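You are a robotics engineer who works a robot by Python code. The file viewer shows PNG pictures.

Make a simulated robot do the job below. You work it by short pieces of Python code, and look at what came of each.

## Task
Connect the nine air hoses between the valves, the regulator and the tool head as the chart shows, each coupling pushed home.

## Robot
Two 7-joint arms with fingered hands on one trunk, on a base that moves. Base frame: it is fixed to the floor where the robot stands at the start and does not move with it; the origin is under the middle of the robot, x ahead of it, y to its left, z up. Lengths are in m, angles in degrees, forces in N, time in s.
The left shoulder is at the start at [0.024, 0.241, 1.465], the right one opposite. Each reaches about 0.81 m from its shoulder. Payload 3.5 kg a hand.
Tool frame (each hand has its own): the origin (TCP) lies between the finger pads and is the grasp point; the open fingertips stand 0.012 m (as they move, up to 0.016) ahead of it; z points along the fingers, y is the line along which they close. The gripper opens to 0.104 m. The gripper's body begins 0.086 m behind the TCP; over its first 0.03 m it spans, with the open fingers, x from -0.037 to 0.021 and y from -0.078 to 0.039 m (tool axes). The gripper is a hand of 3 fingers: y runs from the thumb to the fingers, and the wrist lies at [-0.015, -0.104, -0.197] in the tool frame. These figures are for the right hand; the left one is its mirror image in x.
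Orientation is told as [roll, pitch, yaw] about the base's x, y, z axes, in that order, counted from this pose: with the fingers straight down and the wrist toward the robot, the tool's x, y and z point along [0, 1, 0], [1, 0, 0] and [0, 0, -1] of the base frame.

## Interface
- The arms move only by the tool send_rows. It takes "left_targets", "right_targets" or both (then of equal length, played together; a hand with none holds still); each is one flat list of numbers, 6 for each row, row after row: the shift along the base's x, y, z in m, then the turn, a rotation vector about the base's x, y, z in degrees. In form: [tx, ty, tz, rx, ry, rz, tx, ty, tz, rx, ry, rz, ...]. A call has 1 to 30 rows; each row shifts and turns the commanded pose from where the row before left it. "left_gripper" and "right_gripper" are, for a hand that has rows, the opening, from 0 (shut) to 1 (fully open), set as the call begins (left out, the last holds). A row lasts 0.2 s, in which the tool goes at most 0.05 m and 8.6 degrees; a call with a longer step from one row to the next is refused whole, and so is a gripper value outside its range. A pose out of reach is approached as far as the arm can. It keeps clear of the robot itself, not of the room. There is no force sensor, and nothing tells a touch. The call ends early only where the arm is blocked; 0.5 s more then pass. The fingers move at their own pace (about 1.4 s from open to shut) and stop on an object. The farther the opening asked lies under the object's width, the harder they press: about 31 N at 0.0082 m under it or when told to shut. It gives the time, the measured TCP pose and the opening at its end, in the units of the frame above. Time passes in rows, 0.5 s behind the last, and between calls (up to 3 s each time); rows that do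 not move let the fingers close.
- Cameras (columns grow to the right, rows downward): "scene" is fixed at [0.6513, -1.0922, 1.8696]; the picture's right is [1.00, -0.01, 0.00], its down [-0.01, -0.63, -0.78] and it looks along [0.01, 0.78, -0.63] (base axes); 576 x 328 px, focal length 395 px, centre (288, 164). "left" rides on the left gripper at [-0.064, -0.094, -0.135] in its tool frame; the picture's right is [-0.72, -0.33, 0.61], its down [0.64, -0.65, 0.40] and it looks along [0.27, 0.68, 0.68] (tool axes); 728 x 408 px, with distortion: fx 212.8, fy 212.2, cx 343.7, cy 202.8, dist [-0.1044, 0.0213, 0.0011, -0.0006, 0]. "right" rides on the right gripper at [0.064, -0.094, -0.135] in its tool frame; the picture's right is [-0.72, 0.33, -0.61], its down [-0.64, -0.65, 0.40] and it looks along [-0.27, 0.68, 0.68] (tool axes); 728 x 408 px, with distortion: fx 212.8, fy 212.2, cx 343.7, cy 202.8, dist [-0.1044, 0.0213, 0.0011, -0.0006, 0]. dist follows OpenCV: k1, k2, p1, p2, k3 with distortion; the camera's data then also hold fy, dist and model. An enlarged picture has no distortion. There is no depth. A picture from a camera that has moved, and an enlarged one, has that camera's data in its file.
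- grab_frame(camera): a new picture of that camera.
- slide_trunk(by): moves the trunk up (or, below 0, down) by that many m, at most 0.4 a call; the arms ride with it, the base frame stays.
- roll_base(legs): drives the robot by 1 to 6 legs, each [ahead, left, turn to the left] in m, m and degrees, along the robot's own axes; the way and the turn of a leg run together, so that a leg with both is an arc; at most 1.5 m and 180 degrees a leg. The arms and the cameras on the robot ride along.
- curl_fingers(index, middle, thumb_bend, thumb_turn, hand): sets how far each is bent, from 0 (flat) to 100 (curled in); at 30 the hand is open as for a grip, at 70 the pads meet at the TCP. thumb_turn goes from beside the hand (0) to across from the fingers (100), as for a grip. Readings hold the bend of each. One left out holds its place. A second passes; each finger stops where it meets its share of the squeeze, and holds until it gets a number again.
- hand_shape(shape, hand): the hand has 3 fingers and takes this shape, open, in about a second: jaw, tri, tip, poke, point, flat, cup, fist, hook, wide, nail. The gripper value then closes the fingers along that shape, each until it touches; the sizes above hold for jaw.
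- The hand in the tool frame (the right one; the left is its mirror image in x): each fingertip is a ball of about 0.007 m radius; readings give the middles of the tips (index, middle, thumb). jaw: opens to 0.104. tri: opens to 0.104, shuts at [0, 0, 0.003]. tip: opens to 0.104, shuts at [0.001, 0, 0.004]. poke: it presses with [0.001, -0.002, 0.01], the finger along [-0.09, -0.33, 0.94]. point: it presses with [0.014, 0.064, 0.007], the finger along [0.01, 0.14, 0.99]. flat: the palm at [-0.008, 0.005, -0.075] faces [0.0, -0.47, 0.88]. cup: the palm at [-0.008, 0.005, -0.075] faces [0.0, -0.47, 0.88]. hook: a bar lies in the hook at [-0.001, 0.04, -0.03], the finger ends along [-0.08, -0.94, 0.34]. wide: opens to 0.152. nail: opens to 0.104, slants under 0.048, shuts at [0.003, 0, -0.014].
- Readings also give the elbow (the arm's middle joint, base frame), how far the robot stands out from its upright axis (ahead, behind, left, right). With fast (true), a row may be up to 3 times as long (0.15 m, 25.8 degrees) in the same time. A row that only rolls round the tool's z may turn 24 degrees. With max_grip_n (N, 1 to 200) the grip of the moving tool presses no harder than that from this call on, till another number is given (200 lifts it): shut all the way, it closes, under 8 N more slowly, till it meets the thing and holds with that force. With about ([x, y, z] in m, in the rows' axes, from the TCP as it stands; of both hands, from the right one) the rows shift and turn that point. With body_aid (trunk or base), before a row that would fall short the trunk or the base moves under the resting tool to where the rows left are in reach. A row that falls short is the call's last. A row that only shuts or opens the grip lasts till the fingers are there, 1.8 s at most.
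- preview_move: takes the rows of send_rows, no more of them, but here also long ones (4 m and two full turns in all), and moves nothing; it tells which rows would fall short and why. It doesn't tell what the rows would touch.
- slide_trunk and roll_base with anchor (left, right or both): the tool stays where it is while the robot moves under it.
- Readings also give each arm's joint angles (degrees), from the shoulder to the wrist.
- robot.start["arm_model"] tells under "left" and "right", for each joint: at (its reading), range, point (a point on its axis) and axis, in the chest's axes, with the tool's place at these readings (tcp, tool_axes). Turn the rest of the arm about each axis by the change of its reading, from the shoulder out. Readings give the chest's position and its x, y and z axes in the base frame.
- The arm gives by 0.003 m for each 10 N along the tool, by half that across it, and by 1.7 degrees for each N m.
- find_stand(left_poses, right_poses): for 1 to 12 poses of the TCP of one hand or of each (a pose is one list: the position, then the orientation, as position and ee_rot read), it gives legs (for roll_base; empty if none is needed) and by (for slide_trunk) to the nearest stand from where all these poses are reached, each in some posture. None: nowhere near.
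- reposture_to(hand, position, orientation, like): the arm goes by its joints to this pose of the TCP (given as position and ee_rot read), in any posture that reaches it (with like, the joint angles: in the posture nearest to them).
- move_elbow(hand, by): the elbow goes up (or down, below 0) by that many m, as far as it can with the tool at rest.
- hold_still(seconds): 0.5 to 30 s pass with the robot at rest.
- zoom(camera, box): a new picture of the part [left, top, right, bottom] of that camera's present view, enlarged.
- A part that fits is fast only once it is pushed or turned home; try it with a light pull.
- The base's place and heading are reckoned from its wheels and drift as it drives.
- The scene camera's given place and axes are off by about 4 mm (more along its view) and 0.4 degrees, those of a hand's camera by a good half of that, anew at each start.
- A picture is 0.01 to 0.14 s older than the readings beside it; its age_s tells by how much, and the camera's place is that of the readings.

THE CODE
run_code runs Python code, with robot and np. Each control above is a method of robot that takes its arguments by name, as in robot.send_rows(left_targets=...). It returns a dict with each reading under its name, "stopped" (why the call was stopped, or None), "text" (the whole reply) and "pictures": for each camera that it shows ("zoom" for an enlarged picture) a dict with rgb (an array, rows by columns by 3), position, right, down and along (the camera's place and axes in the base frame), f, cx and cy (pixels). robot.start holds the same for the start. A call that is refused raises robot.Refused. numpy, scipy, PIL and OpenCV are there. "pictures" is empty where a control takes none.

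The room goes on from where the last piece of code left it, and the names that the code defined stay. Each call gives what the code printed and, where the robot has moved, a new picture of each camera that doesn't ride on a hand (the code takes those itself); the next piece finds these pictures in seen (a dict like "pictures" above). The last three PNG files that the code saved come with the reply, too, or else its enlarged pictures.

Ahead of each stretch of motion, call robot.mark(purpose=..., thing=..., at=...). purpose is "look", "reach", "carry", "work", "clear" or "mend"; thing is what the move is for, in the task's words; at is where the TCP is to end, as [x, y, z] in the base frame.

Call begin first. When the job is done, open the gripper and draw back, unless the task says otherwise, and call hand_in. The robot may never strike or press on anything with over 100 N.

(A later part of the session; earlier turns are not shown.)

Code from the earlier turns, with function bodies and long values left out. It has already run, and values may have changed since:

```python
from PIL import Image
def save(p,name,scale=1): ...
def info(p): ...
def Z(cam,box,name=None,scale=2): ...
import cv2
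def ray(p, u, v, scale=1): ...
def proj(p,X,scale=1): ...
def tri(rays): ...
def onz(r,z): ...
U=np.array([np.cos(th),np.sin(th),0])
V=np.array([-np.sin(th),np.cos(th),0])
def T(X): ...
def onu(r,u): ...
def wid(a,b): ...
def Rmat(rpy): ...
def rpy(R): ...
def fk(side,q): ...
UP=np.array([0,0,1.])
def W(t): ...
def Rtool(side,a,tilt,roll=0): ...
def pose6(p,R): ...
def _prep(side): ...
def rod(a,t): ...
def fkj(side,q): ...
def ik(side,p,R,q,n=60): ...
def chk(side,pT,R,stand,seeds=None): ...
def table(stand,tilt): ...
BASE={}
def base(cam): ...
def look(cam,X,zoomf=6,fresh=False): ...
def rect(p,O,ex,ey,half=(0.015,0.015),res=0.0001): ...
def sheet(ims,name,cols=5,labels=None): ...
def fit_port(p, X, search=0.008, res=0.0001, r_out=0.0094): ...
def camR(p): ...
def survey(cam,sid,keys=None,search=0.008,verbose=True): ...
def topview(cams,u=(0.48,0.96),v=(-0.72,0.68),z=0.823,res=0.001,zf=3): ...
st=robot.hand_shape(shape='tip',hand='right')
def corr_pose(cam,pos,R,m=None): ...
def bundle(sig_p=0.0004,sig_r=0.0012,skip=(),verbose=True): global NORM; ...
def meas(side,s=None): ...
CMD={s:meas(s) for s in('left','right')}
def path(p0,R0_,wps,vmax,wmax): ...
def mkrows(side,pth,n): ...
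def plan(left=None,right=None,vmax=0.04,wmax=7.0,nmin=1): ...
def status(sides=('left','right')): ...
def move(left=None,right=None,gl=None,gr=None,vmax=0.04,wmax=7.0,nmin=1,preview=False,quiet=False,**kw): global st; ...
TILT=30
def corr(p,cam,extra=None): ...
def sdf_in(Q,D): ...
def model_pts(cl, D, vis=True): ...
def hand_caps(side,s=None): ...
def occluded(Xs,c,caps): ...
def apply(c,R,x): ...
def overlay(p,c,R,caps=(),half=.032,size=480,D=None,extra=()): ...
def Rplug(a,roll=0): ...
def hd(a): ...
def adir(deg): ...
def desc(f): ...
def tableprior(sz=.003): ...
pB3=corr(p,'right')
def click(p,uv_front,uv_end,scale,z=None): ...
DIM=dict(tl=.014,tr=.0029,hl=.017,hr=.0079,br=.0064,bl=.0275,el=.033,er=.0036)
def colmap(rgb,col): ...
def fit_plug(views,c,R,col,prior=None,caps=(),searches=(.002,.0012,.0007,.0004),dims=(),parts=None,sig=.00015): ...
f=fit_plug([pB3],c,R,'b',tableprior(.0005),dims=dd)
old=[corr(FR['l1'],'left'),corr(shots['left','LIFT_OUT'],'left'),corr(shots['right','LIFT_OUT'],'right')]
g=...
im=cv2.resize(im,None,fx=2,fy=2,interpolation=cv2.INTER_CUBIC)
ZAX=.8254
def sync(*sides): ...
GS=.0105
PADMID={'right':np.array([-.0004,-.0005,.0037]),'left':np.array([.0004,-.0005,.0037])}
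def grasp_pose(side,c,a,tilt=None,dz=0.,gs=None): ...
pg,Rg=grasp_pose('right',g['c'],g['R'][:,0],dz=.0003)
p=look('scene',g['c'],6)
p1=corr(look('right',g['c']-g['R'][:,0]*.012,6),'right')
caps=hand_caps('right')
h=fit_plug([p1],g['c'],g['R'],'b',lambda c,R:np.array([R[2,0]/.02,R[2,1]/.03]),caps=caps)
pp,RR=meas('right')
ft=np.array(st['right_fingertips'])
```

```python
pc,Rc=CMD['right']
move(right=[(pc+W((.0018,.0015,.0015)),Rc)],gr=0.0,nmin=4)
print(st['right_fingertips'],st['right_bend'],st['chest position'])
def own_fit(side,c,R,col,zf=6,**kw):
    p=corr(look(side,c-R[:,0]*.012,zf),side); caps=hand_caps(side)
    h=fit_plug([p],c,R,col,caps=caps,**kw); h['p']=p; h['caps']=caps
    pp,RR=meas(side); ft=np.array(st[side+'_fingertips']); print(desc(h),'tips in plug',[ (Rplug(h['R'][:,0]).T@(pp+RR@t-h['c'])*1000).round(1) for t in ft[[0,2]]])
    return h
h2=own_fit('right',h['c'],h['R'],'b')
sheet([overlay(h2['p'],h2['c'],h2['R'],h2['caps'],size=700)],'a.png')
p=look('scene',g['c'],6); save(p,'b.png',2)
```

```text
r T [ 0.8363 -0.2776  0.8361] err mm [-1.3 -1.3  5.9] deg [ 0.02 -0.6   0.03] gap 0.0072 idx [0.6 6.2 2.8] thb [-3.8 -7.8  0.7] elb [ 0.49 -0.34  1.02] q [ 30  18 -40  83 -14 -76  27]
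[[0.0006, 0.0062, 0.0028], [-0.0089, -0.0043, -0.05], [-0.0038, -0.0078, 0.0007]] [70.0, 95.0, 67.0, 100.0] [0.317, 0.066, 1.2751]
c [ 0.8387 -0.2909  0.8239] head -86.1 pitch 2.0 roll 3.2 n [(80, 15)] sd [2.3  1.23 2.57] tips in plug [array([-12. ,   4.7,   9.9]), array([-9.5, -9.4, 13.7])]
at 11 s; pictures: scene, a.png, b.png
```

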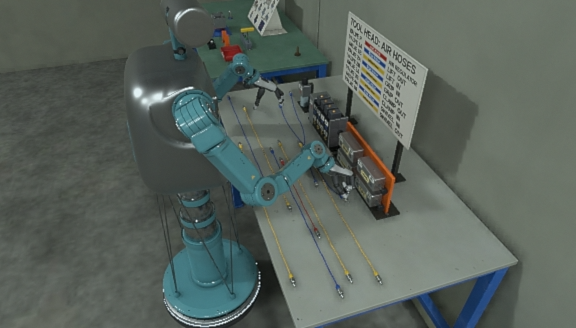

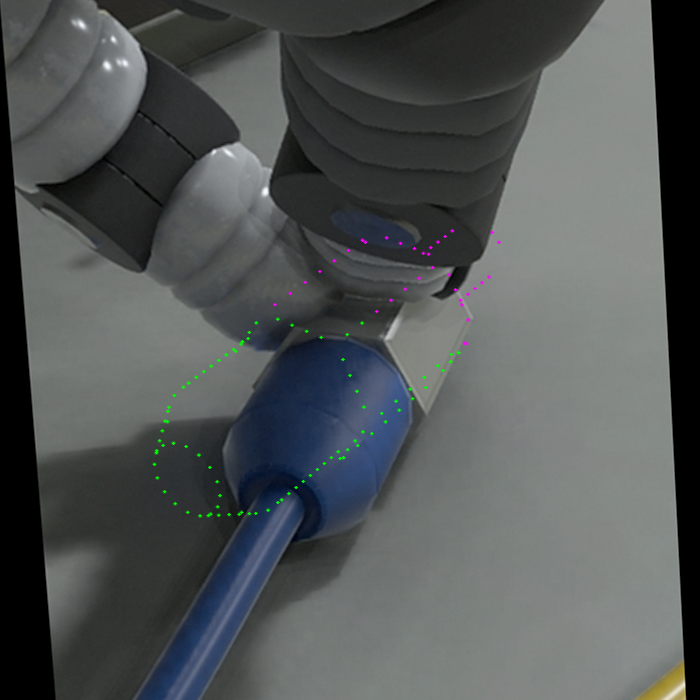

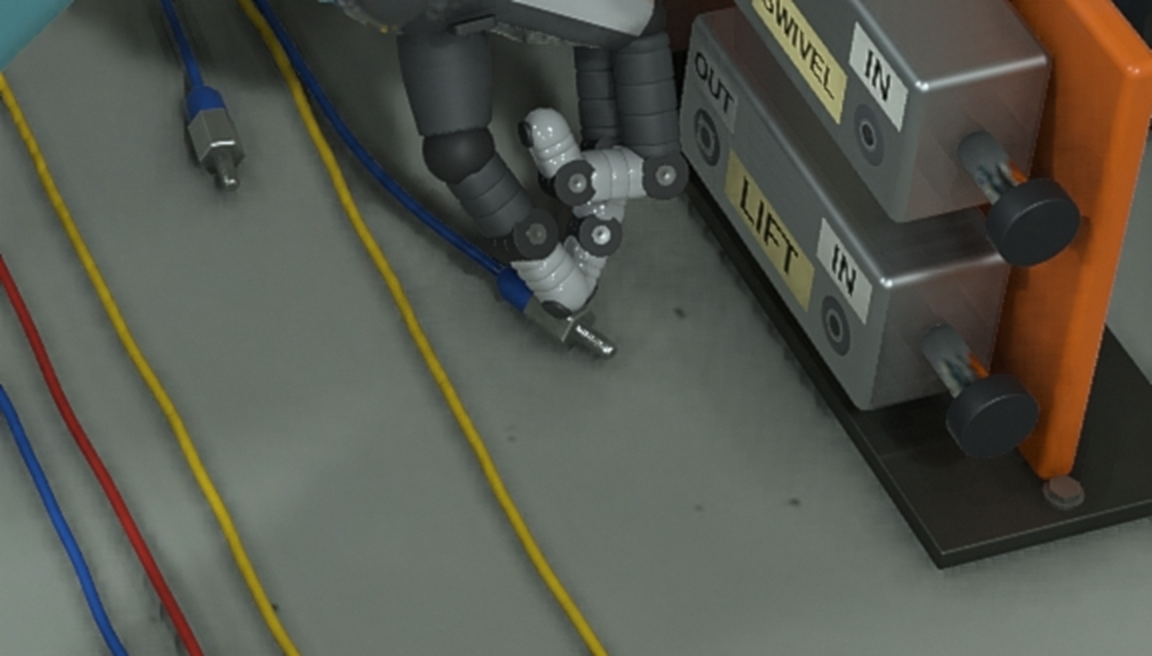

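```python
pc,Rc=CMD['right']
robot.mark(purpose='mend',thing='blue hose coupling',at=list(W((.808,-.282,.872))))
move(right=[(pc+UP*.016,Rc),(W((.808,-.282,.872)),Rc)],gr=0.27,vmax=.016)
st=robot.hand_shape(shape='nail',hand='right'); BASE.clear(); status(['right']); print(st['right_fingertips'],st['right_bend'])
p=look('scene',meas('right')[0],5); save(p,'b.png',2)
save(base('right'),'a.png',1.5)
```

```text
r T [ 0.8046 -0.2835  0.8699] err mm [-3.4 -1.5 -2.1] deg [ 0.1   0.   -0.07] gap 0.0264 idx [-0.2 21.4  3.7] thb [  0.5 -22.8   3.9] elb [ 0.47 -0.37  1.02] q [ 27  22 -38  98 -12 -85  24]
r T [ 0.8052 -0.2835  0.8704] err mm [-2.8 -1.5 -1.6] deg [ 0.09  0.2  -0.07] gap 0.0923 idx [ 0.2 58.   3.1] thb [ -0.2 -58.3   1.6] elb [ 0.48 -0.37  1.01] q [ 27  22 -38  98 -12 -85  24]
[[0.0002, 0.058, 0.0031], [-0.0092, -0.0043, -0.0471], [-0.0002, -0.0583, 0.0016]] [31.0, 93.0, 34.0, 99.0]
at 14 s; pictures: scene, b.png, a.png
```

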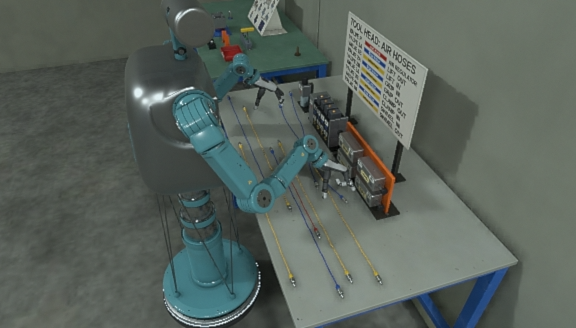

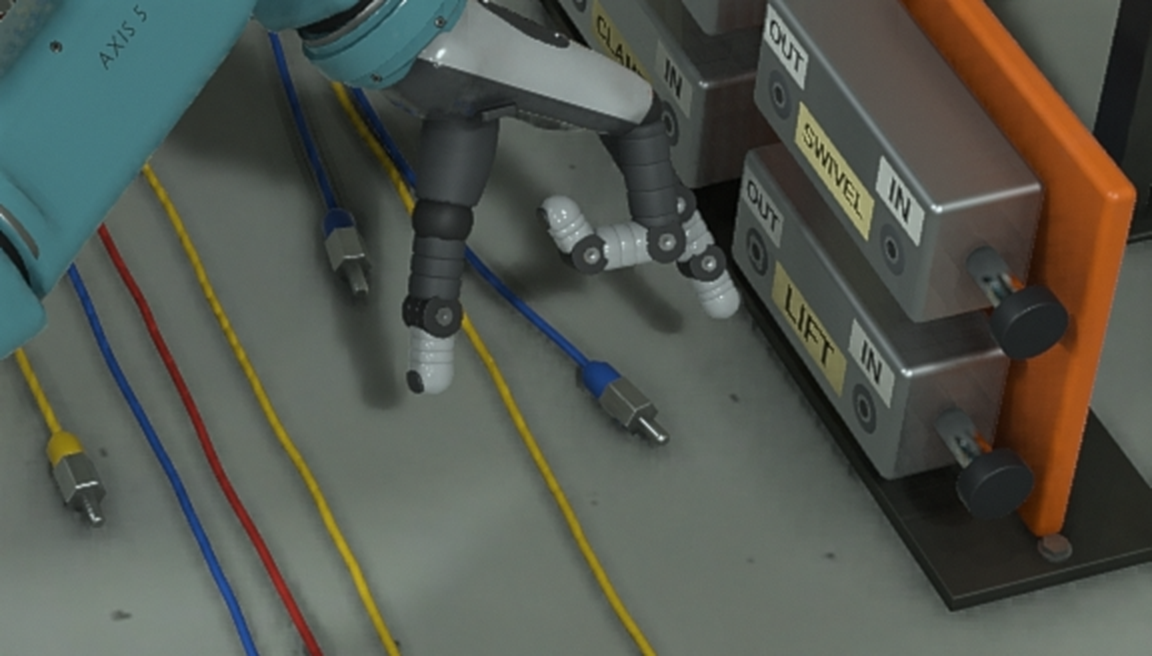

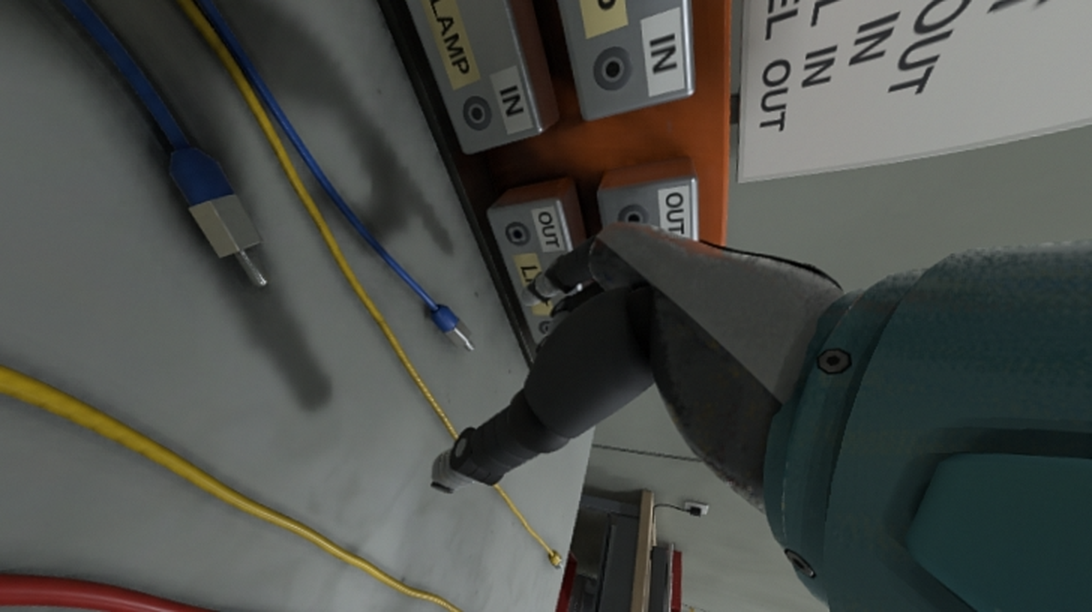

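```python
def find_plug(cam,c,R,col,zf=5,sz=.001,dx=.012,dang=25,caps=None):
    # coarse search of the boot's colour on the table, then the model fit
    p=corr(look(cam,c-R[:,0]*.012,zf),cam); caps=hand_caps(cam) if caps is None else caps
    cm=cv2.GaussianBlur(colmap(p['rgb'],col),(0,0),1.0); cm=np.clip(cm/(0.6*np.percentile(cm,99.7)),0,1)
    best=None; a0=hd(R[:,0]); mid=c-R[:,0]*.024
    P,Tn,part=model_pts(R.T@(p['position']-c),DIM,False)
    for ang in np.arange(a0-dang,a0+dang+.1,3):
        Rk=Rplug(adir(ang)); ck=mid+Rk[:,0]*.024; P,Tn,part,v=model_pts(Rk.T@(p['position']-ck),DIM)
        m=v&(np.isin(part,['boot','taper','shoulder'])|((part=='hexend')&(P[:,0]<-.01)&(np.abs(P@(Rk.T@(p['position']-ck))*0+P[:,2])<1)))
        X=ck+P[m]@Rk.T; uv=proj(p,X); c0=proj(p,mid); ins=c0+(uv-c0)*.72; out=c0+(uv-c0)*1.3
        hose=proj(p,ck-Rk[:,0][None]*np.linspace(.036,.046,6)[:,None])
        g=np.arange(-dx,dx+1e-6,.0007); sh=np.array([(a,b) for a in g for b in g]); S=sh[:,:1]*U+sh[:,1:]*V
        duv=proj(p,mid+S)-c0
        def smp(q): q=q[None]+duv[:,None]; return cv2.remap(cm,q[...,0].astype(np.float32),q[...,1].astype(np.float32),1).mean(1)
        sc=smp(ins)-smp(out)+.3*smp(hose); i=sc.argmax()
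        if best is None or sc[i]>best[0]: best=(sc[i],ck+S[i],Rk)
    h=fit_plug([p],best[1],best[2],col,tableprior(sz),caps=caps); h['p']=p;h['caps']=caps
    print('coarse %.2f'%best[0],desc(h)); return h
def show(*hs,name='a.png',size=480): sheet([overlay(h['p'],h['c'],h['R'],h['caps'],size=size) for h in hs],name,3)
ZAX=.826
survey('right','s5',keys=['GRIP_IN','CLAMP_IN','LIFT_OUT']); SN=bundle()
g=find_plug('right',W((.836,-.288,ZAX)),Rplug(adir(-68)),'b')
sync('right')
pg,Rg=grasp_pose('right',g['c'],g['R'][:,0],tilt=25)
robot.mark(purpose='reach',thing='blue hose coupling',at=list(pg))
move(right=[(pg+UP*.018-U*.003,Rg)],gr=0.26,nmin=6)
print(st['right_fingertips'],st['right_bend'])
g2=find_plug('right',g['c'],g['R'],'b',dx=.004,dang=6)
show(g,g2)
p=look('scene',meas('right')[0],6); save(p,'b.png',2)
```

```text
right s5 GRIP_IN [ 4.1 -0.3] 0.57 0.82; CLAMP_IN [ 4.4 -0.9] 0.79 1.00; LIFT_OUT [ 3.8 -1.2] 0.80 1.00
rms 0.43 u0,yaw [ 0.0003 -0.0053] [0.0016 0.0022]
left [-1.22  1.33 -0.48] [-0.128  0.167 -0.196] sd [1.4  1.32 1.4 ]
right [0.07 1.87 3.03] [-0.054  0.309 -0.112] sd [1.03 1.29 1.32]
scene [-3.74 -0.01 -0.04] [0.121 0.15  0.25 ] sd [5.11 4.56 4.06]
coarse 1.30 c [ 0.8326 -0.2899  0.825 ] head -76.6 pitch 0.4 roll 1.4 n [(116, 76)] sd [0.43 0.26 0.36]
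r T [ 0.828  -0.2774  0.8481] err mm [0.8 0.2 0.9] deg [0.19 0.05 0.03] gap 0.0281 idx [  1.3  19.6 -14. ] thb [  1.  -23.2 -15.5] elb [ 0.47 -0.38  1.02] q [ 27  25 -37  94  -2 -70  17]
[[0.0013, 0.0196, -0.014], [-0.0095, -0.0041, -0.0482], [0.001, -0.0232, -0.0155]] [71.0, 93.0, 50.0, 100.0]
coarse 1.30 c [ 0.832  -0.29    0.8252] head -76.6 pitch 0.3 roll -0.1 n [(108, 78)] sd [0.38 0.2  0.31]
at 19 s; pictures: scene, a.png, b.png
```

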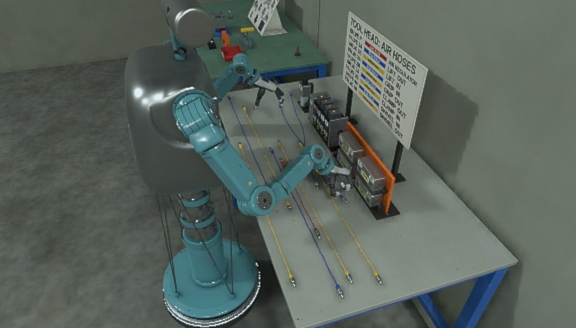

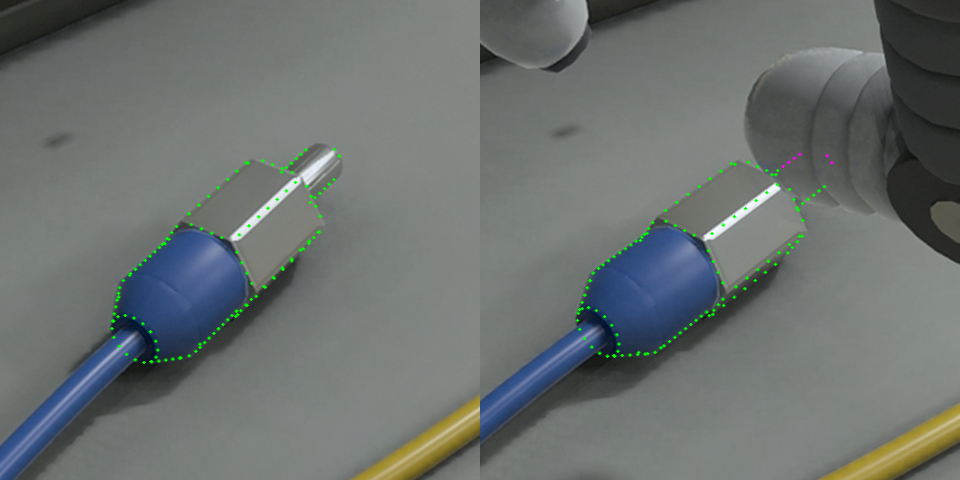

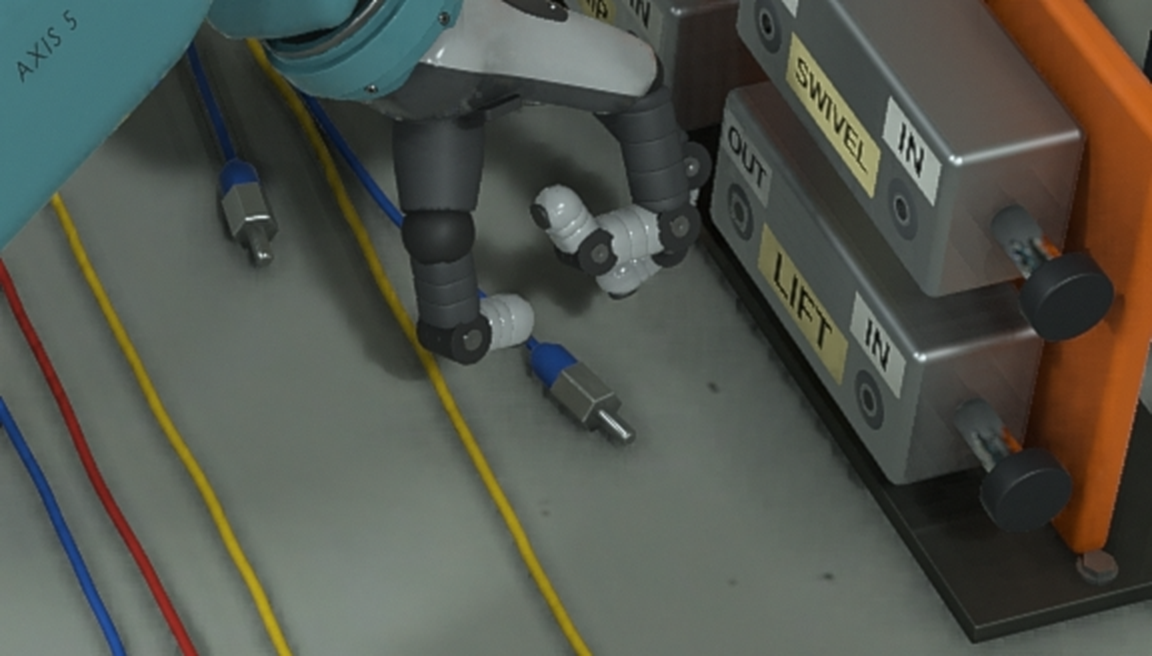

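```python
psc=corr(p,'scene'); pp,RR=meas('right')
for n,px,x0 in(('midPIP',(678,228),-.02),('midDIP',(595,253),-.019),('thumbIP',(470,342),-.009),('palm',(650,92),-.035),('palm2',(590,110),-.035),('thumbtip',(512,317),.001)):
    o,d=ray(psc,*px,2); o=RR.T@(o-pp);d=RR.T@d; print(n,((o+d*(x0-o[0])/d[0])*1000).round(1))
PADMID={'right':np.array([.0015,-.0015,-.0147]),'left':np.array([-.0015,-.0015,-.0147])}
GS=.012; TILT=30
sync('right')
pg,Rg=grasp_pose('right',g2['c'],g2['R'][:,0],dz=-.0005)
move(right=[(pg+UP*.012,Rg),(pg,Rg)],vmax=.012)
print(st['right_fingertips'])
h=own_fit('right',g2['c'],g2['R'],'b',prior=tableprior(.001))
show(h,size=700)
p=look('scene',g['c'],6); save(p,'b.png',2)
```

```text
midPIP [-20.   30.7 -29.4]
midDIP [-19.   -0.2 -32.7]
thumbIP [ -9.  -44.2 -17.7]
palm [-35.   19.8 -82.1]
palm2 [-35.   -2.5 -84.5]
thumbtip [  1.  -21.6 -14.6]
r T [ 0.8327 -0.2872  0.8168] err mm [ 0.  -0.8  3.3] deg [-0.01 -0.41 -0.16] gap 0.0273 idx [  1.3  19.6 -14. ] thb [  1.3 -21.3 -14.3] elb [ 0.47 -0.37  1.02] q [ 27  23 -40  86  -9 -65  21]
[[0.0013, 0.0196, -0.014], [-0.0091, -0.0042, -0.0463], [0.0013, -0.0213, -0.0143]]
c [ 0.832  -0.2904  0.8245] head -76.7 pitch 0.7 roll -1.3 n [(86, 60)] sd [0.41 0.25 0.22] tips in plug [array([-11.1,  21. ,   4. ]), array([-11.3, -19.9,   4. ])]
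at 21 s; pictures: scene, a.png, b.png
```

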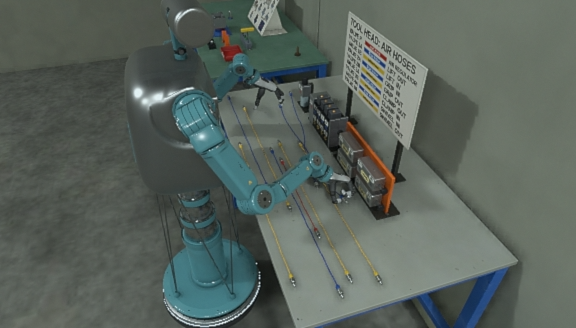

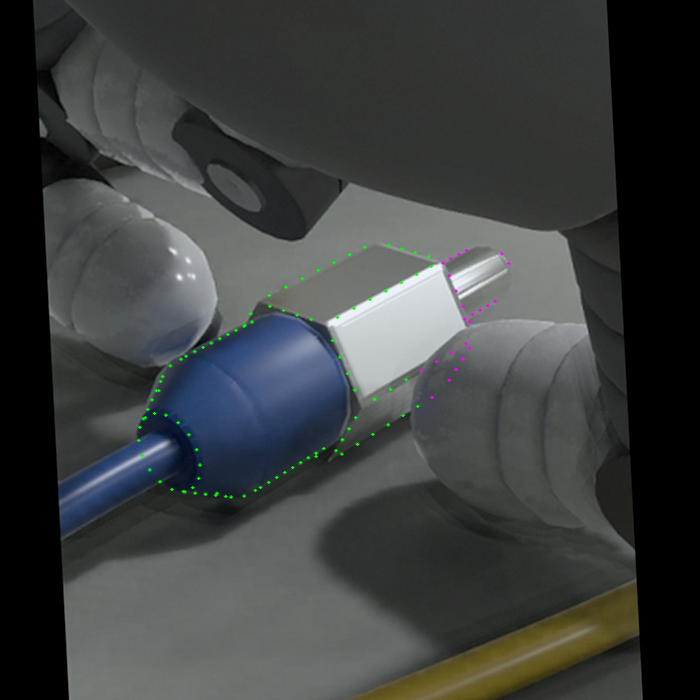

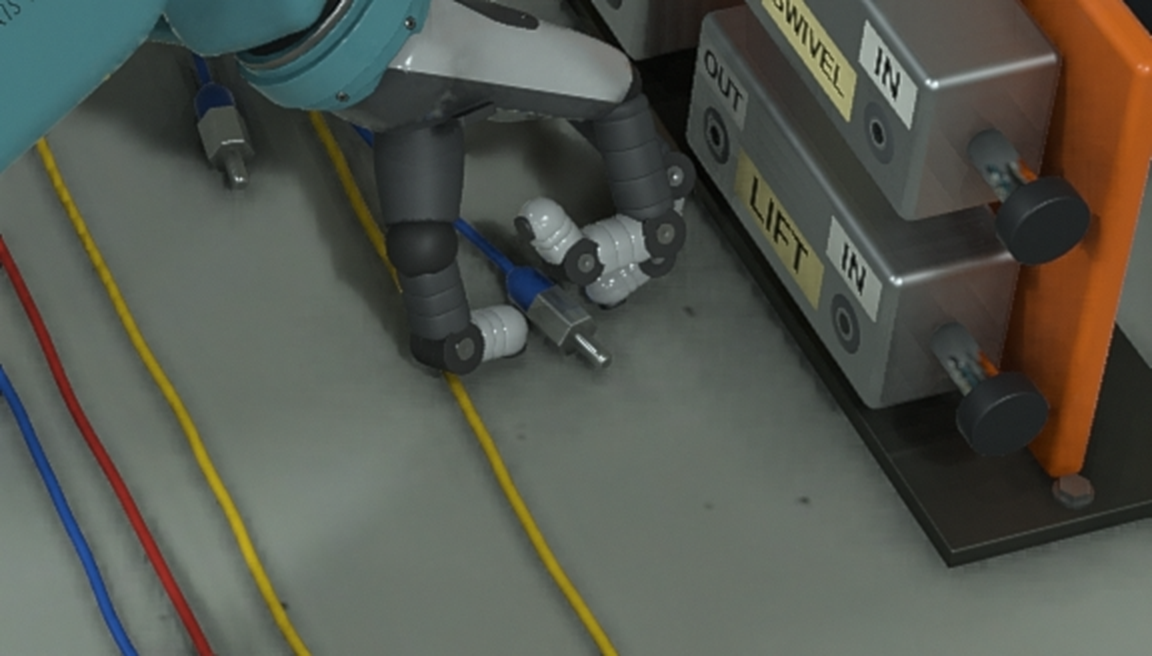

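```python
pc,Rc=CMD['right']; yv=Rc[:,1]
move(right=[(pc+UP*.005,Rc),(pc+UP*.005+yv*.006,Rc),(pc+yv*.006,Rc)],gr=0.21,vmax=.0055)
h=own_fit('right',h['c']+yv*.002,h['R'],'b',prior=tableprior(.001))
show(h,size=700)
p=look('scene',g['c'],6); save(p,'b.png',2)
```

```text
r T [ 0.8404 -0.2843  0.8165] err mm [1.9 0.7 3. ] deg [ 0.19 -0.37 -0.06] gap 0.0237 idx [  2.2  18.1 -15. ] thb [  1.9 -19.9 -15.3] elb [ 0.48 -0.37  1.02] q [ 28  23 -40  85  -9 -65  20]
c [ 0.8355 -0.2898  0.8262] head -76.0 pitch -0.1 roll 0.2 n [(67, 11)] sd [1.11 0.63 0.64] tips in plug [array([-13.3,  24.2,   2.3]), array([-13.6, -13.8,   2.4])]
at 22 s; pictures: scene, a.png, b.png
```

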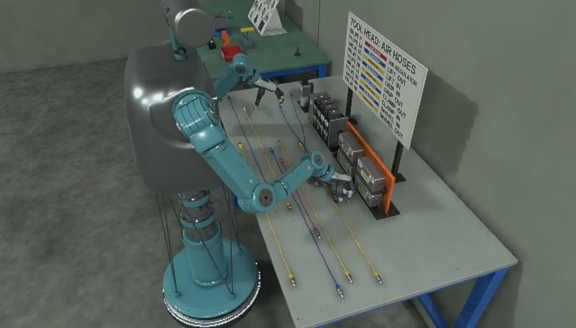

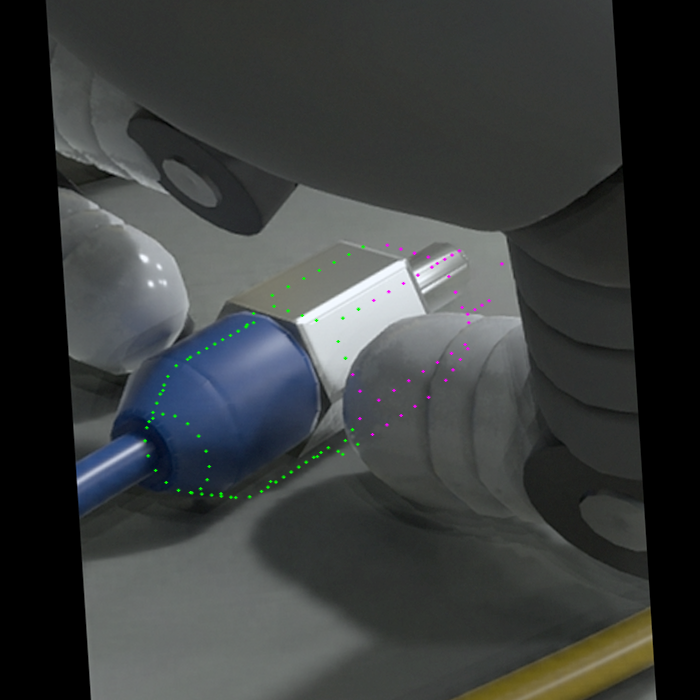

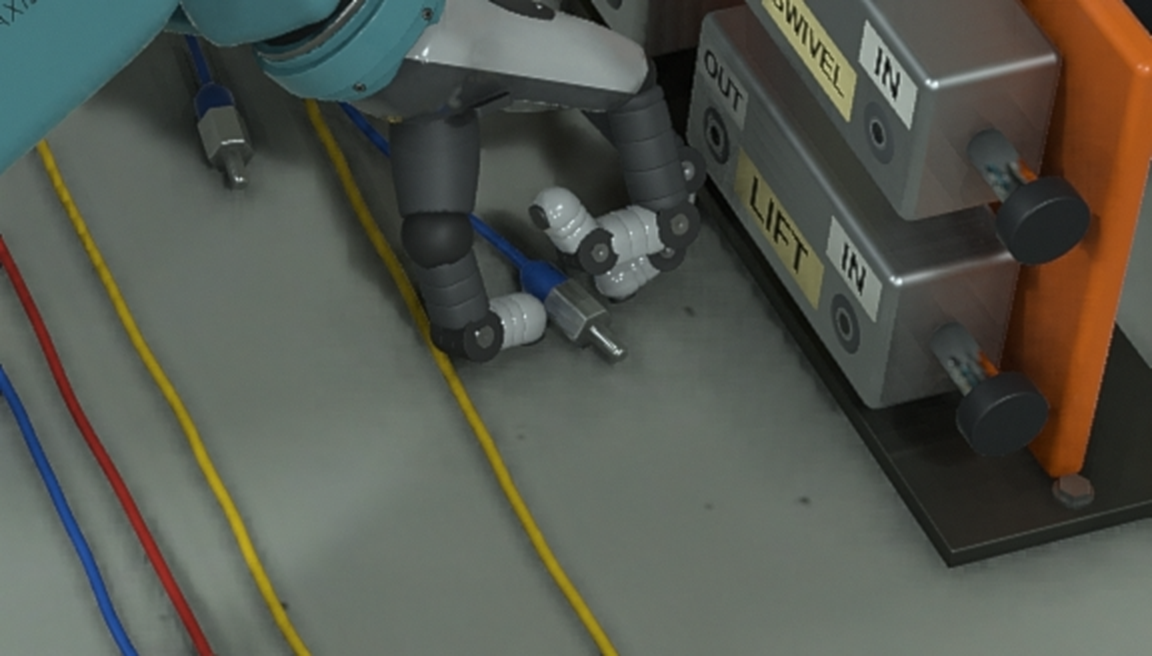

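```python
pc,Rc=CMD['right']
move(right=[(pc,Rc)],gr=0.0,max_grip_n=5)
print(st['right_fingertips'],st['right_bend'],st['time_s'])
h=find_plug('right',h['c']+yv*.003,h['R'],'b',zf=6,dx=.006,dang=12,sz=.002)
show(h,size=700)
p=look('scene',g['c'],6); save(p,'b.png',2)
```

```text
r T [ 0.8388 -0.2833  0.8174] err mm [0.3 1.7 3.9] deg [ 0.21 -0.46  0.04] gap 0.0207 idx [  2.4  18.2 -12.3] thb [  1.  -19.4 -15.1] elb [ 0.48 -0.37  1.02] q [ 28  23 -40  85  -9 -65  20]
[[0.0024, 0.0182, -0.0123], [-0.0092, -0.004, -0.048], [0.001, -0.0194, -0.0151]] [72.0, 93.0, 50.0, 100.0] 27.2
coarse 1.21 c [ 0.8374 -0.2896  0.8259] head -76.5 pitch 0.5 roll -0.9 n [(72, 53)] sd [0.44 0.28 0.31]
at 27 s; pictures: scene, a.png, b.png
```

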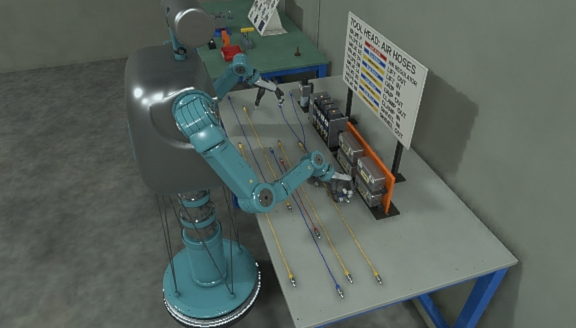

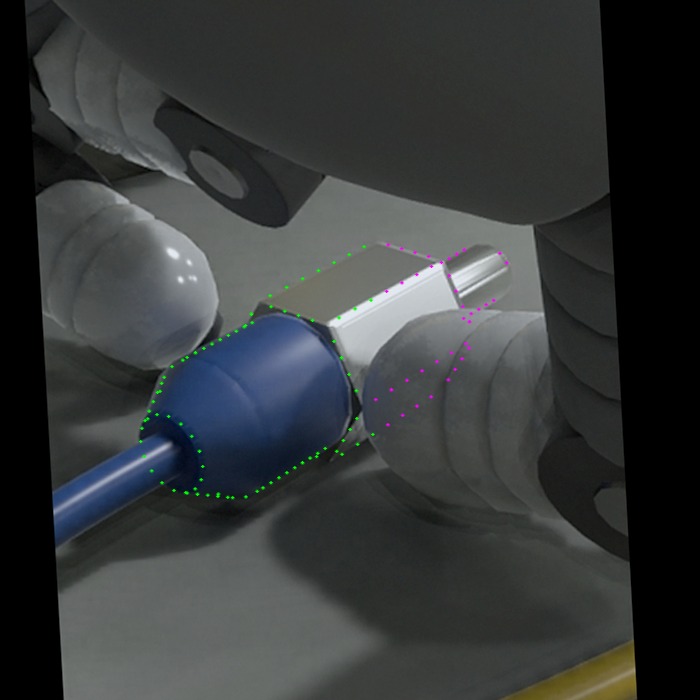

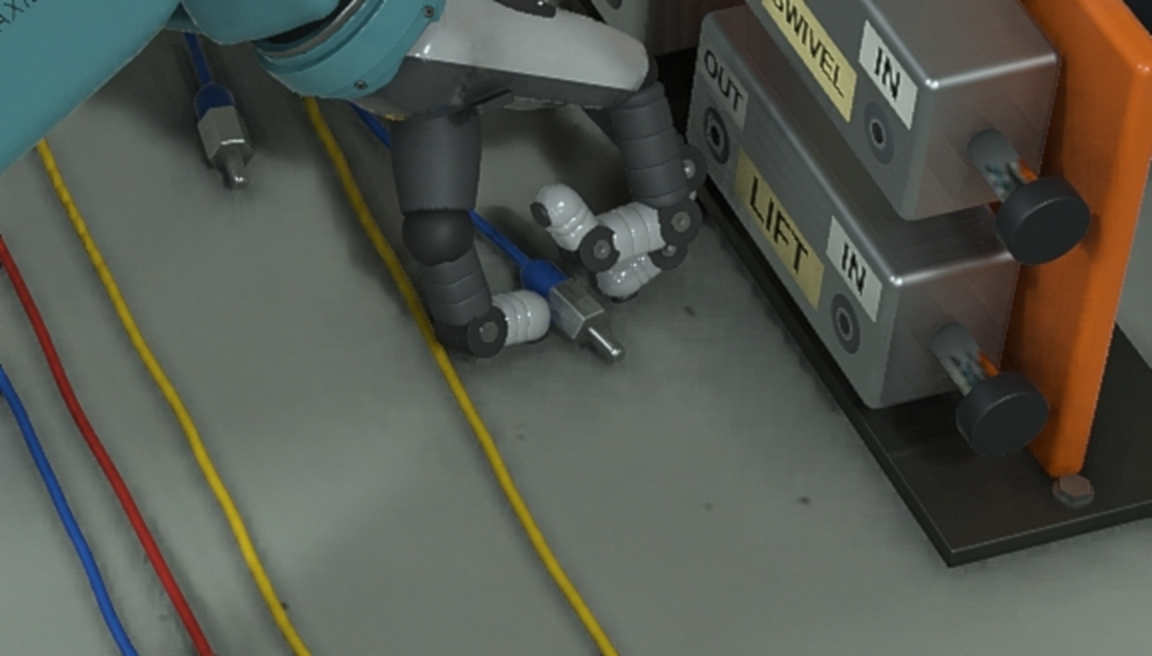

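```python
pc,Rc=CMD['right']
move(right=[(pc+UP*.0027,Rc)],gr=0.0,max_grip_n=8,nmin=4)
print(st['right_fingertips'],st['right_bend'],st['time_s'])
h=own_fit('right',h['c']+yv*.001,h['R'],'b')
show(h,size=700)
p=look('scene',g['c'],6); save(p,'b.png',2)
```

```text
r T [ 0.8376 -0.2846  0.8176] err mm [-0.9  0.4  1.4] deg [ 0.02 -0.1  -0.06] gap 0.0226 idx [  2.8  19.2 -13.1] thb [  3.3 -20.1 -14.9] elb [ 0.48 -0.37  1.02] q [ 28  23 -40  85  -9 -65  20]
[[0.0028, 0.0192, -0.0131], [-0.0092, -0.004, -0.048], [0.0033, -0.0201, -0.0149]] [71.0, 93.0, 50.0, 100.0] 28.4
c [ 0.838  -0.2889  0.8243] head -76.7 pitch -0.0 roll -2.9 n [(78, 64)] sd [0.46 0.28 0.25] tips in plug [array([-13.2,  19.8,   3.2]), array([-14.6, -19.5,   4.5])]
at 28 s; pictures: scene, a.png, b.png
```

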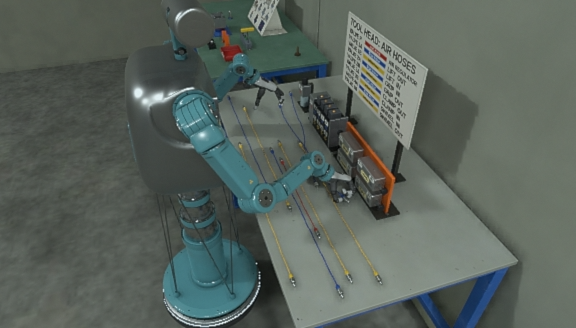

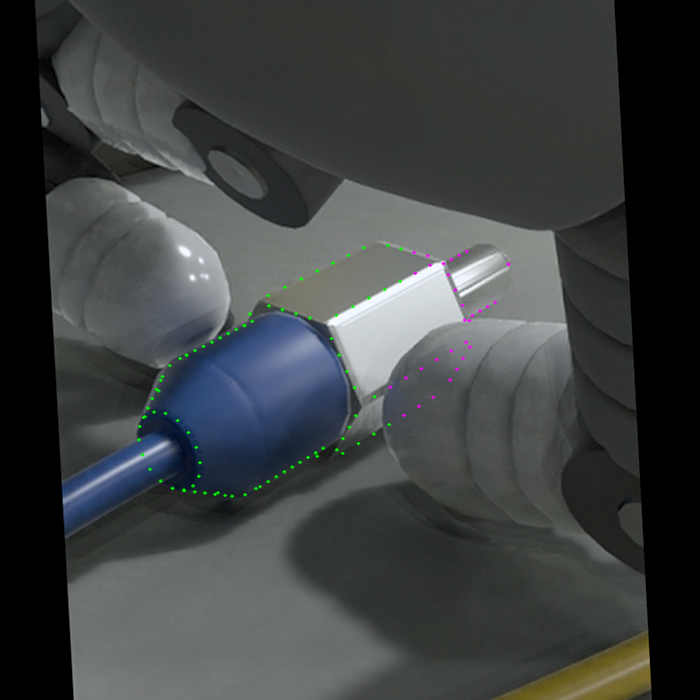

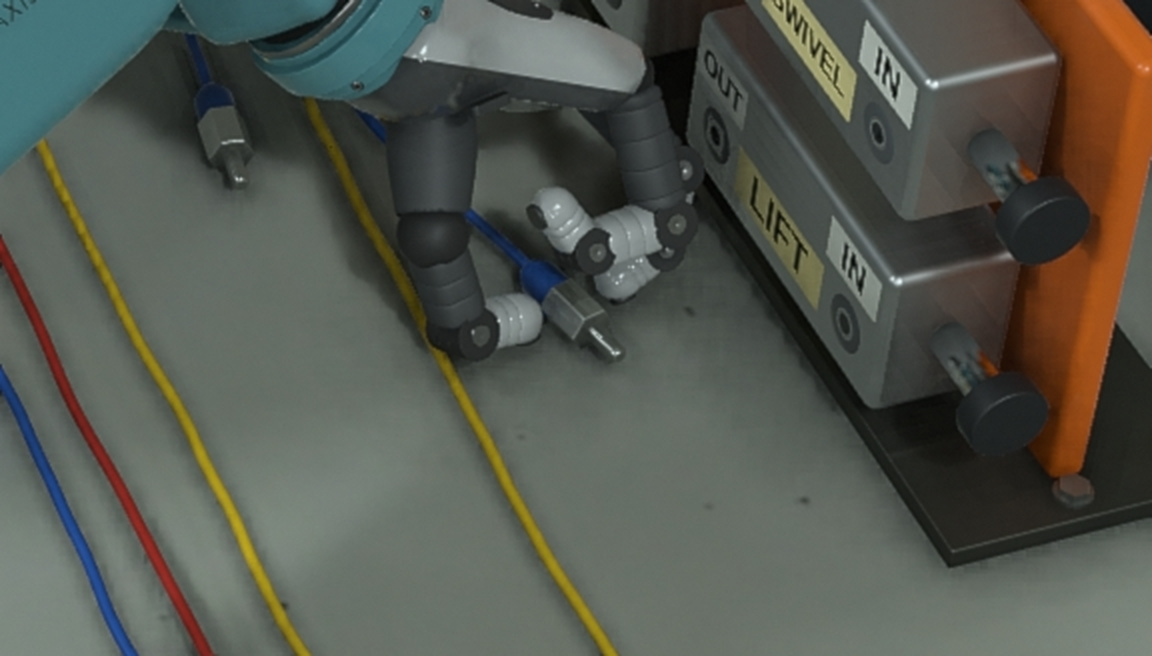

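```python
pc,Rc=CMD['right']
move(right=[(pc+UP*.0012,Rc)],gr=0.0,max_grip_n=15,nmin=4)
print(st['right_fingertips'],st['right_bend'],st['time_s'])
h=own_fit('right',h['c'],h['R'],'b')
show(h,size=700)
p=look('scene',g['c'],6); save(p,'b.png',2)
```

```text
r T [ 0.837  -0.2856  0.8188] err mm [-1.6 -0.6  1.4] deg [ 0.02 -0.1  -0.06] gap 0.0222 idx [  2.   17.1 -13.3] thb [  1.8 -18.3 -15.1] elb [ 0.48 -0.37  1.02] q [ 28  23 -40  85  -9 -65  20]
[[0.002, 0.0171, -0.0133], [-0.0092, -0.004, -0.048], [0.0018, -0.0183, -0.0151]] [72.0, 93.0, 50.0, 100.0] 29.7
c [ 0.8389 -0.2883  0.8253] head -76.3 pitch -0.2 roll -2.7 n [(82, 67)] sd [0.44 0.27 0.25] tips in plug [array([-11.4,  15.9,   4. ]), array([-12.3, -19.5,   5.6])]
at 32 s; pictures: scene, a.png, b.png
```

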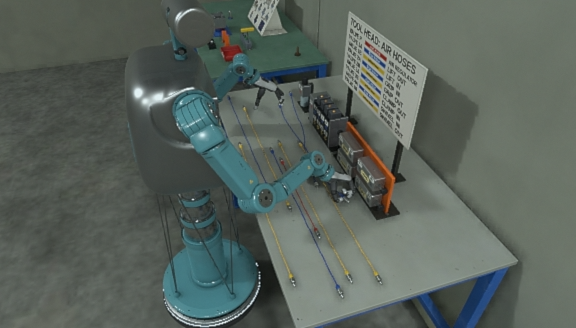

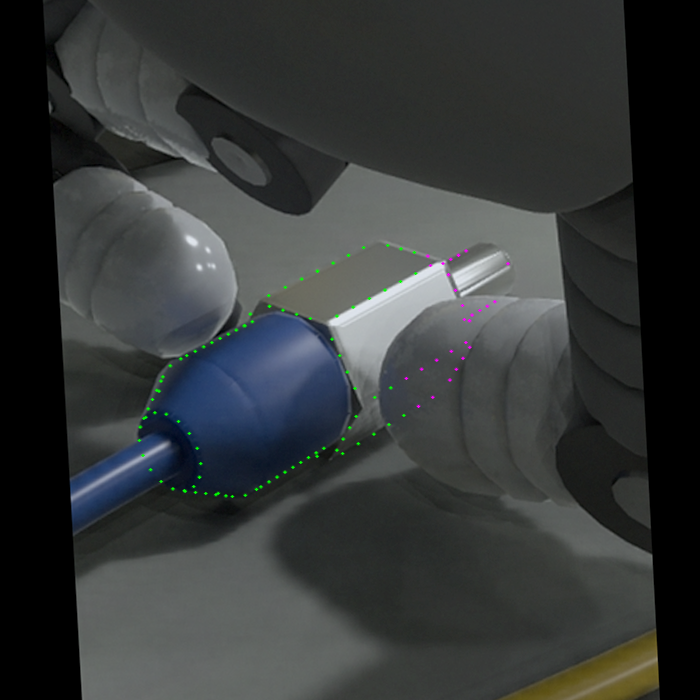

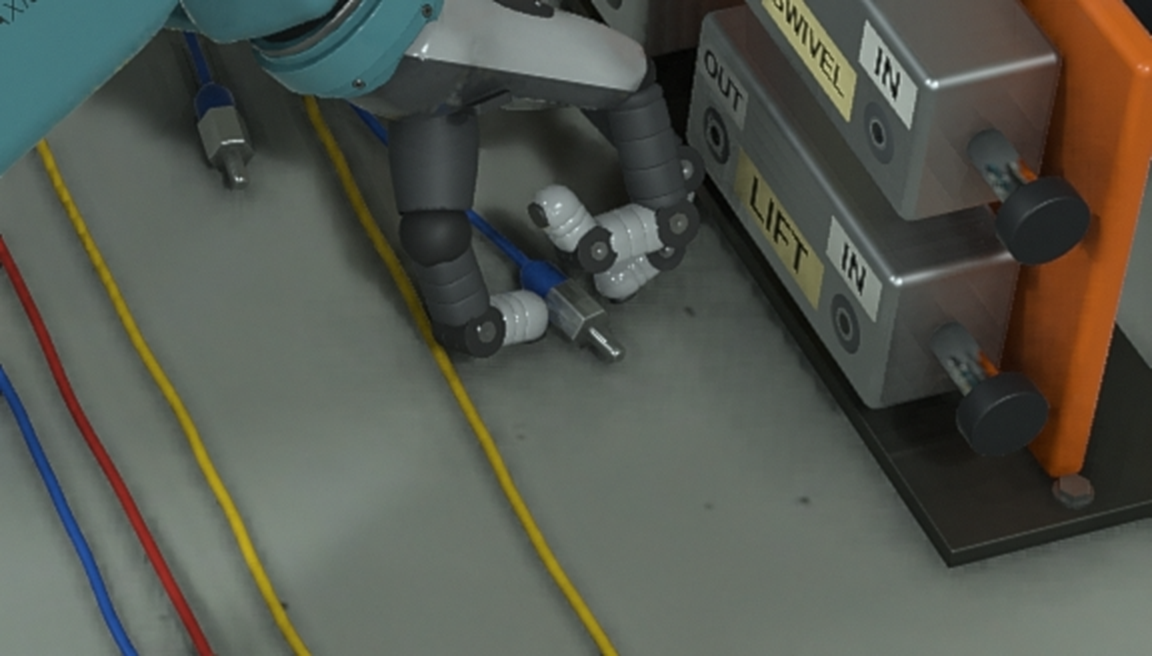

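```python
st=robot.hold_still(seconds=0.5); BASE.clear(); status(['right']); print(st['right_bend'])
pS=corr(look('scene',h['c'],6),'scene'); pO=corr(look('right',h['c']-h['R'][:,0]*.012,6),'right')
pp,RR=meas('right'); ft=np.array(st['right_fingertips'])
circ=lambda X,p:[X+.007*(np.cos(a)*np.cross(n,e1)+np.sin(a)*e1) for n in [(X-p['position'])/np.linalg.norm(X-p['position'])] for e1 in [np.cross(n,UP)/np.linalg.norm(np.cross(n,UP))] for a in np.linspace(0,6.28,24)]
sheet([overlay(q,h['c'],h['R'],size=700,half=.04,extra=[np.array(circ(pp+RR@t,q)) for t in ft[[0,2]]]) for q in(pO,pS)],'a.png')
pL=look('left',h['c'],6)
if pL is not None: save(pL,'b.png',1.5)
```

```text
r T [ 0.837  -0.2856  0.8188] err mm [-1.6 -0.6  1.4] deg [-0.    0.   -0.06] gap 0.021 idx [  2.4  18.5 -12.9] thb [  1.8 -18.3 -15.1] elb [ 0.48 -0.37  1.02] q [ 28  23 -40  85  -9 -65  20]
[72.0, 93.0, 50.0, 100.0]
at 36 s; pictures: scene, a.png
```

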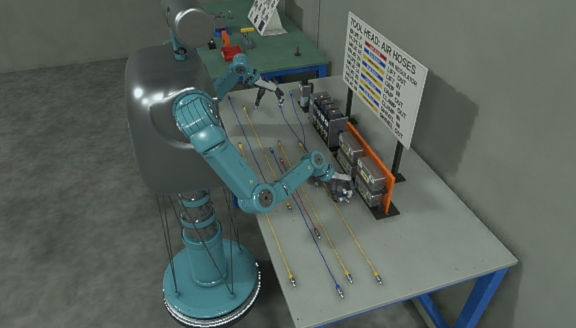

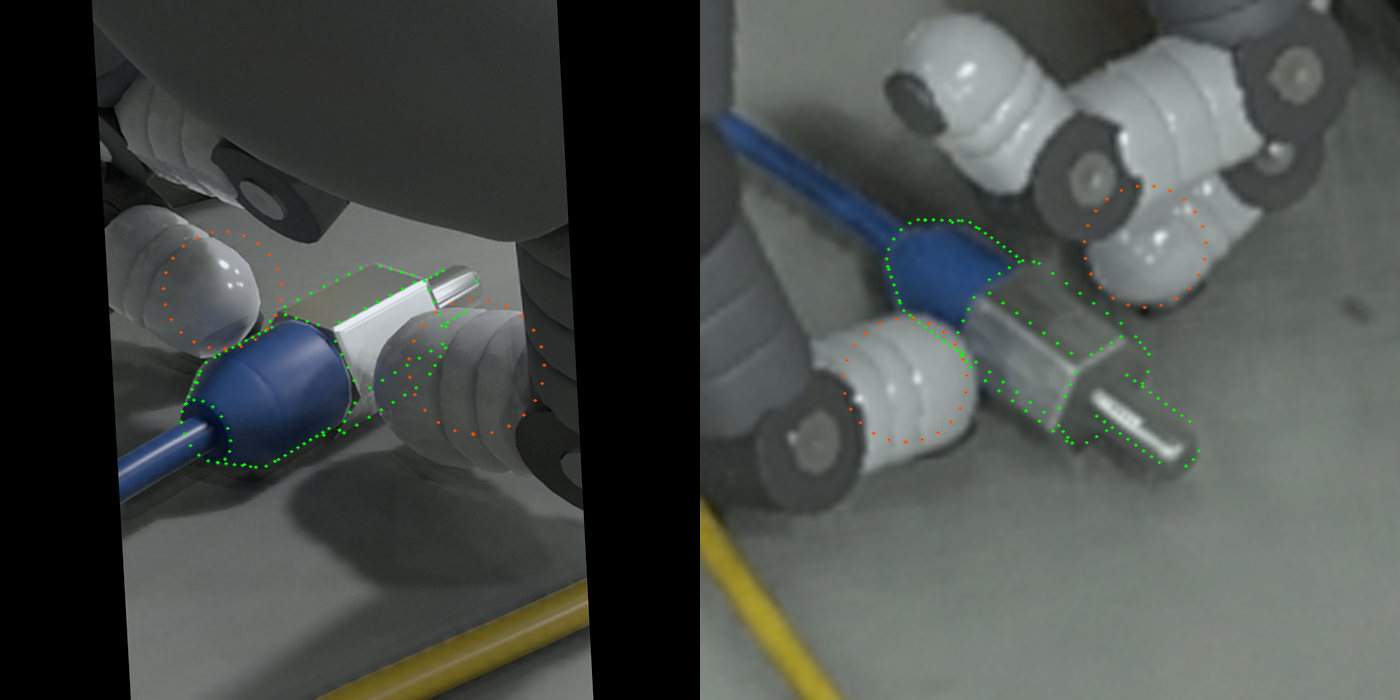

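```python
pc,Rc=CMD['right']
move(right=[(pc-UP*.0005,Rc)],gr=0.11,max_grip_n=200,nmin=4)
print(st['right_fingertips'],st['right_bend'],st['time_s'])
def two(side,h,half=.04):
    pS=corr(look('scene',h['c'],6),'scene'); pp,RR=meas(side); ft=np.array(st[side+'_fingertips'])
    sheet([overlay(q,h['c'],h['R'],size=600,half=half,extra=[np.array(circ(pp+RR@t,q)) for t in ft[[0,2]]]) for q in(h['p'],pS)],'a.png')
h=own_fit('right',h['c'],h['R'],'b'); two('right',h)
```

```text
r T [ 0.8375 -0.2852  0.8177] err mm [-1.  -0.2  0.8] deg [ 0.02 -0.1  -0.06] gap 0.0125 idx [  3.   12.1 -13.5] thb [  2.9 -14.3 -16.5] elb [ 0.48 -0.37  1.02] q [ 28  23 -40  85  -9 -65  20]
[[0.003, 0.0121, -0.0135], [-0.0096, -0.0029, -0.0547], [0.0029, -0.0143, -0.0165]] [74.0, 98.0, 50.0, 100.0] 39.7
c [ 0.8387 -0.2879  0.8258] head -76.6 pitch -0.2 roll -0.2 n [(69, 52)] sd [0.5  0.33 0.35] tips in plug [array([-12.2,  11.6,   2.1]), array([-13.7, -14.8,   4.7])]
at 40 s; pictures: scene, a.png
```

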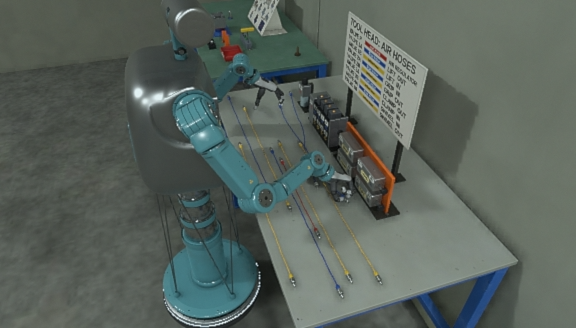

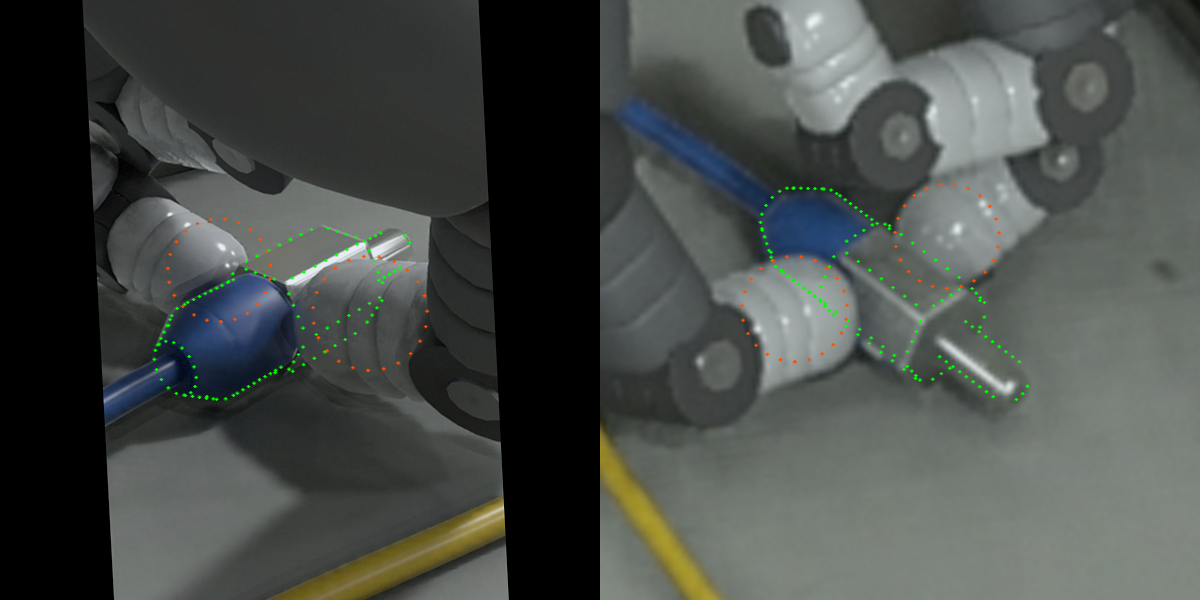

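```python
def to_hand(side,h):
    pp,RR=meas(side); return RR.T@(h['c']-pp),RR.T@h['R']
def from_hand(side,ih,pose=None):
    pp,RR=pose or meas(side); return pp+RR@ih[0],RR@ih[1]
IH={'right':to_hand('right',h)}; print(IH['right'][0]*1000,IH['right'][1][:,0])
robot.mark(purpose='carry',thing='blue hose coupling',at=list(CMD['right'][0]+UP*.035))
pc,Rc=CMD['right']
move(right=[(pc+UP*.035,Rc)],vmax=.008)
h=own_fit('right',*from_hand('right',IH['right']),'b'); two('right',h)
ih=to_hand('right',h); print(ih[0]*1000,ih[1][:,0])
```

```text
[-6.5058  0.5449 -5.5663] [-0.8638  0.0018  0.5038]
r T [ 0.8384 -0.2852  0.8516] err mm [-0.2 -0.1 -0.3] deg [ 0.02 -0.1  -0.06] gap 0.0112 idx [  2.7  10.7 -13. ] thb [  2.8 -15.6 -15.1] elb [ 0.48 -0.38  1.02] q [ 29  24 -39  91  -6 -71  17]
c [ 0.8458 -0.2908  0.8577] head -70.2 pitch 0.7 roll 1.4 n [(71, 9)] sd [4.99 1.94 2.81] tips in plug [array([-15.4,   6.5,   4. ]), array([-19.5, -19.5,   5.8])]
[-9.3344  5.9368 -1.6892] [-0.8666  0.1129  0.486 ]
at 42 s; pictures: scene, a.png
```

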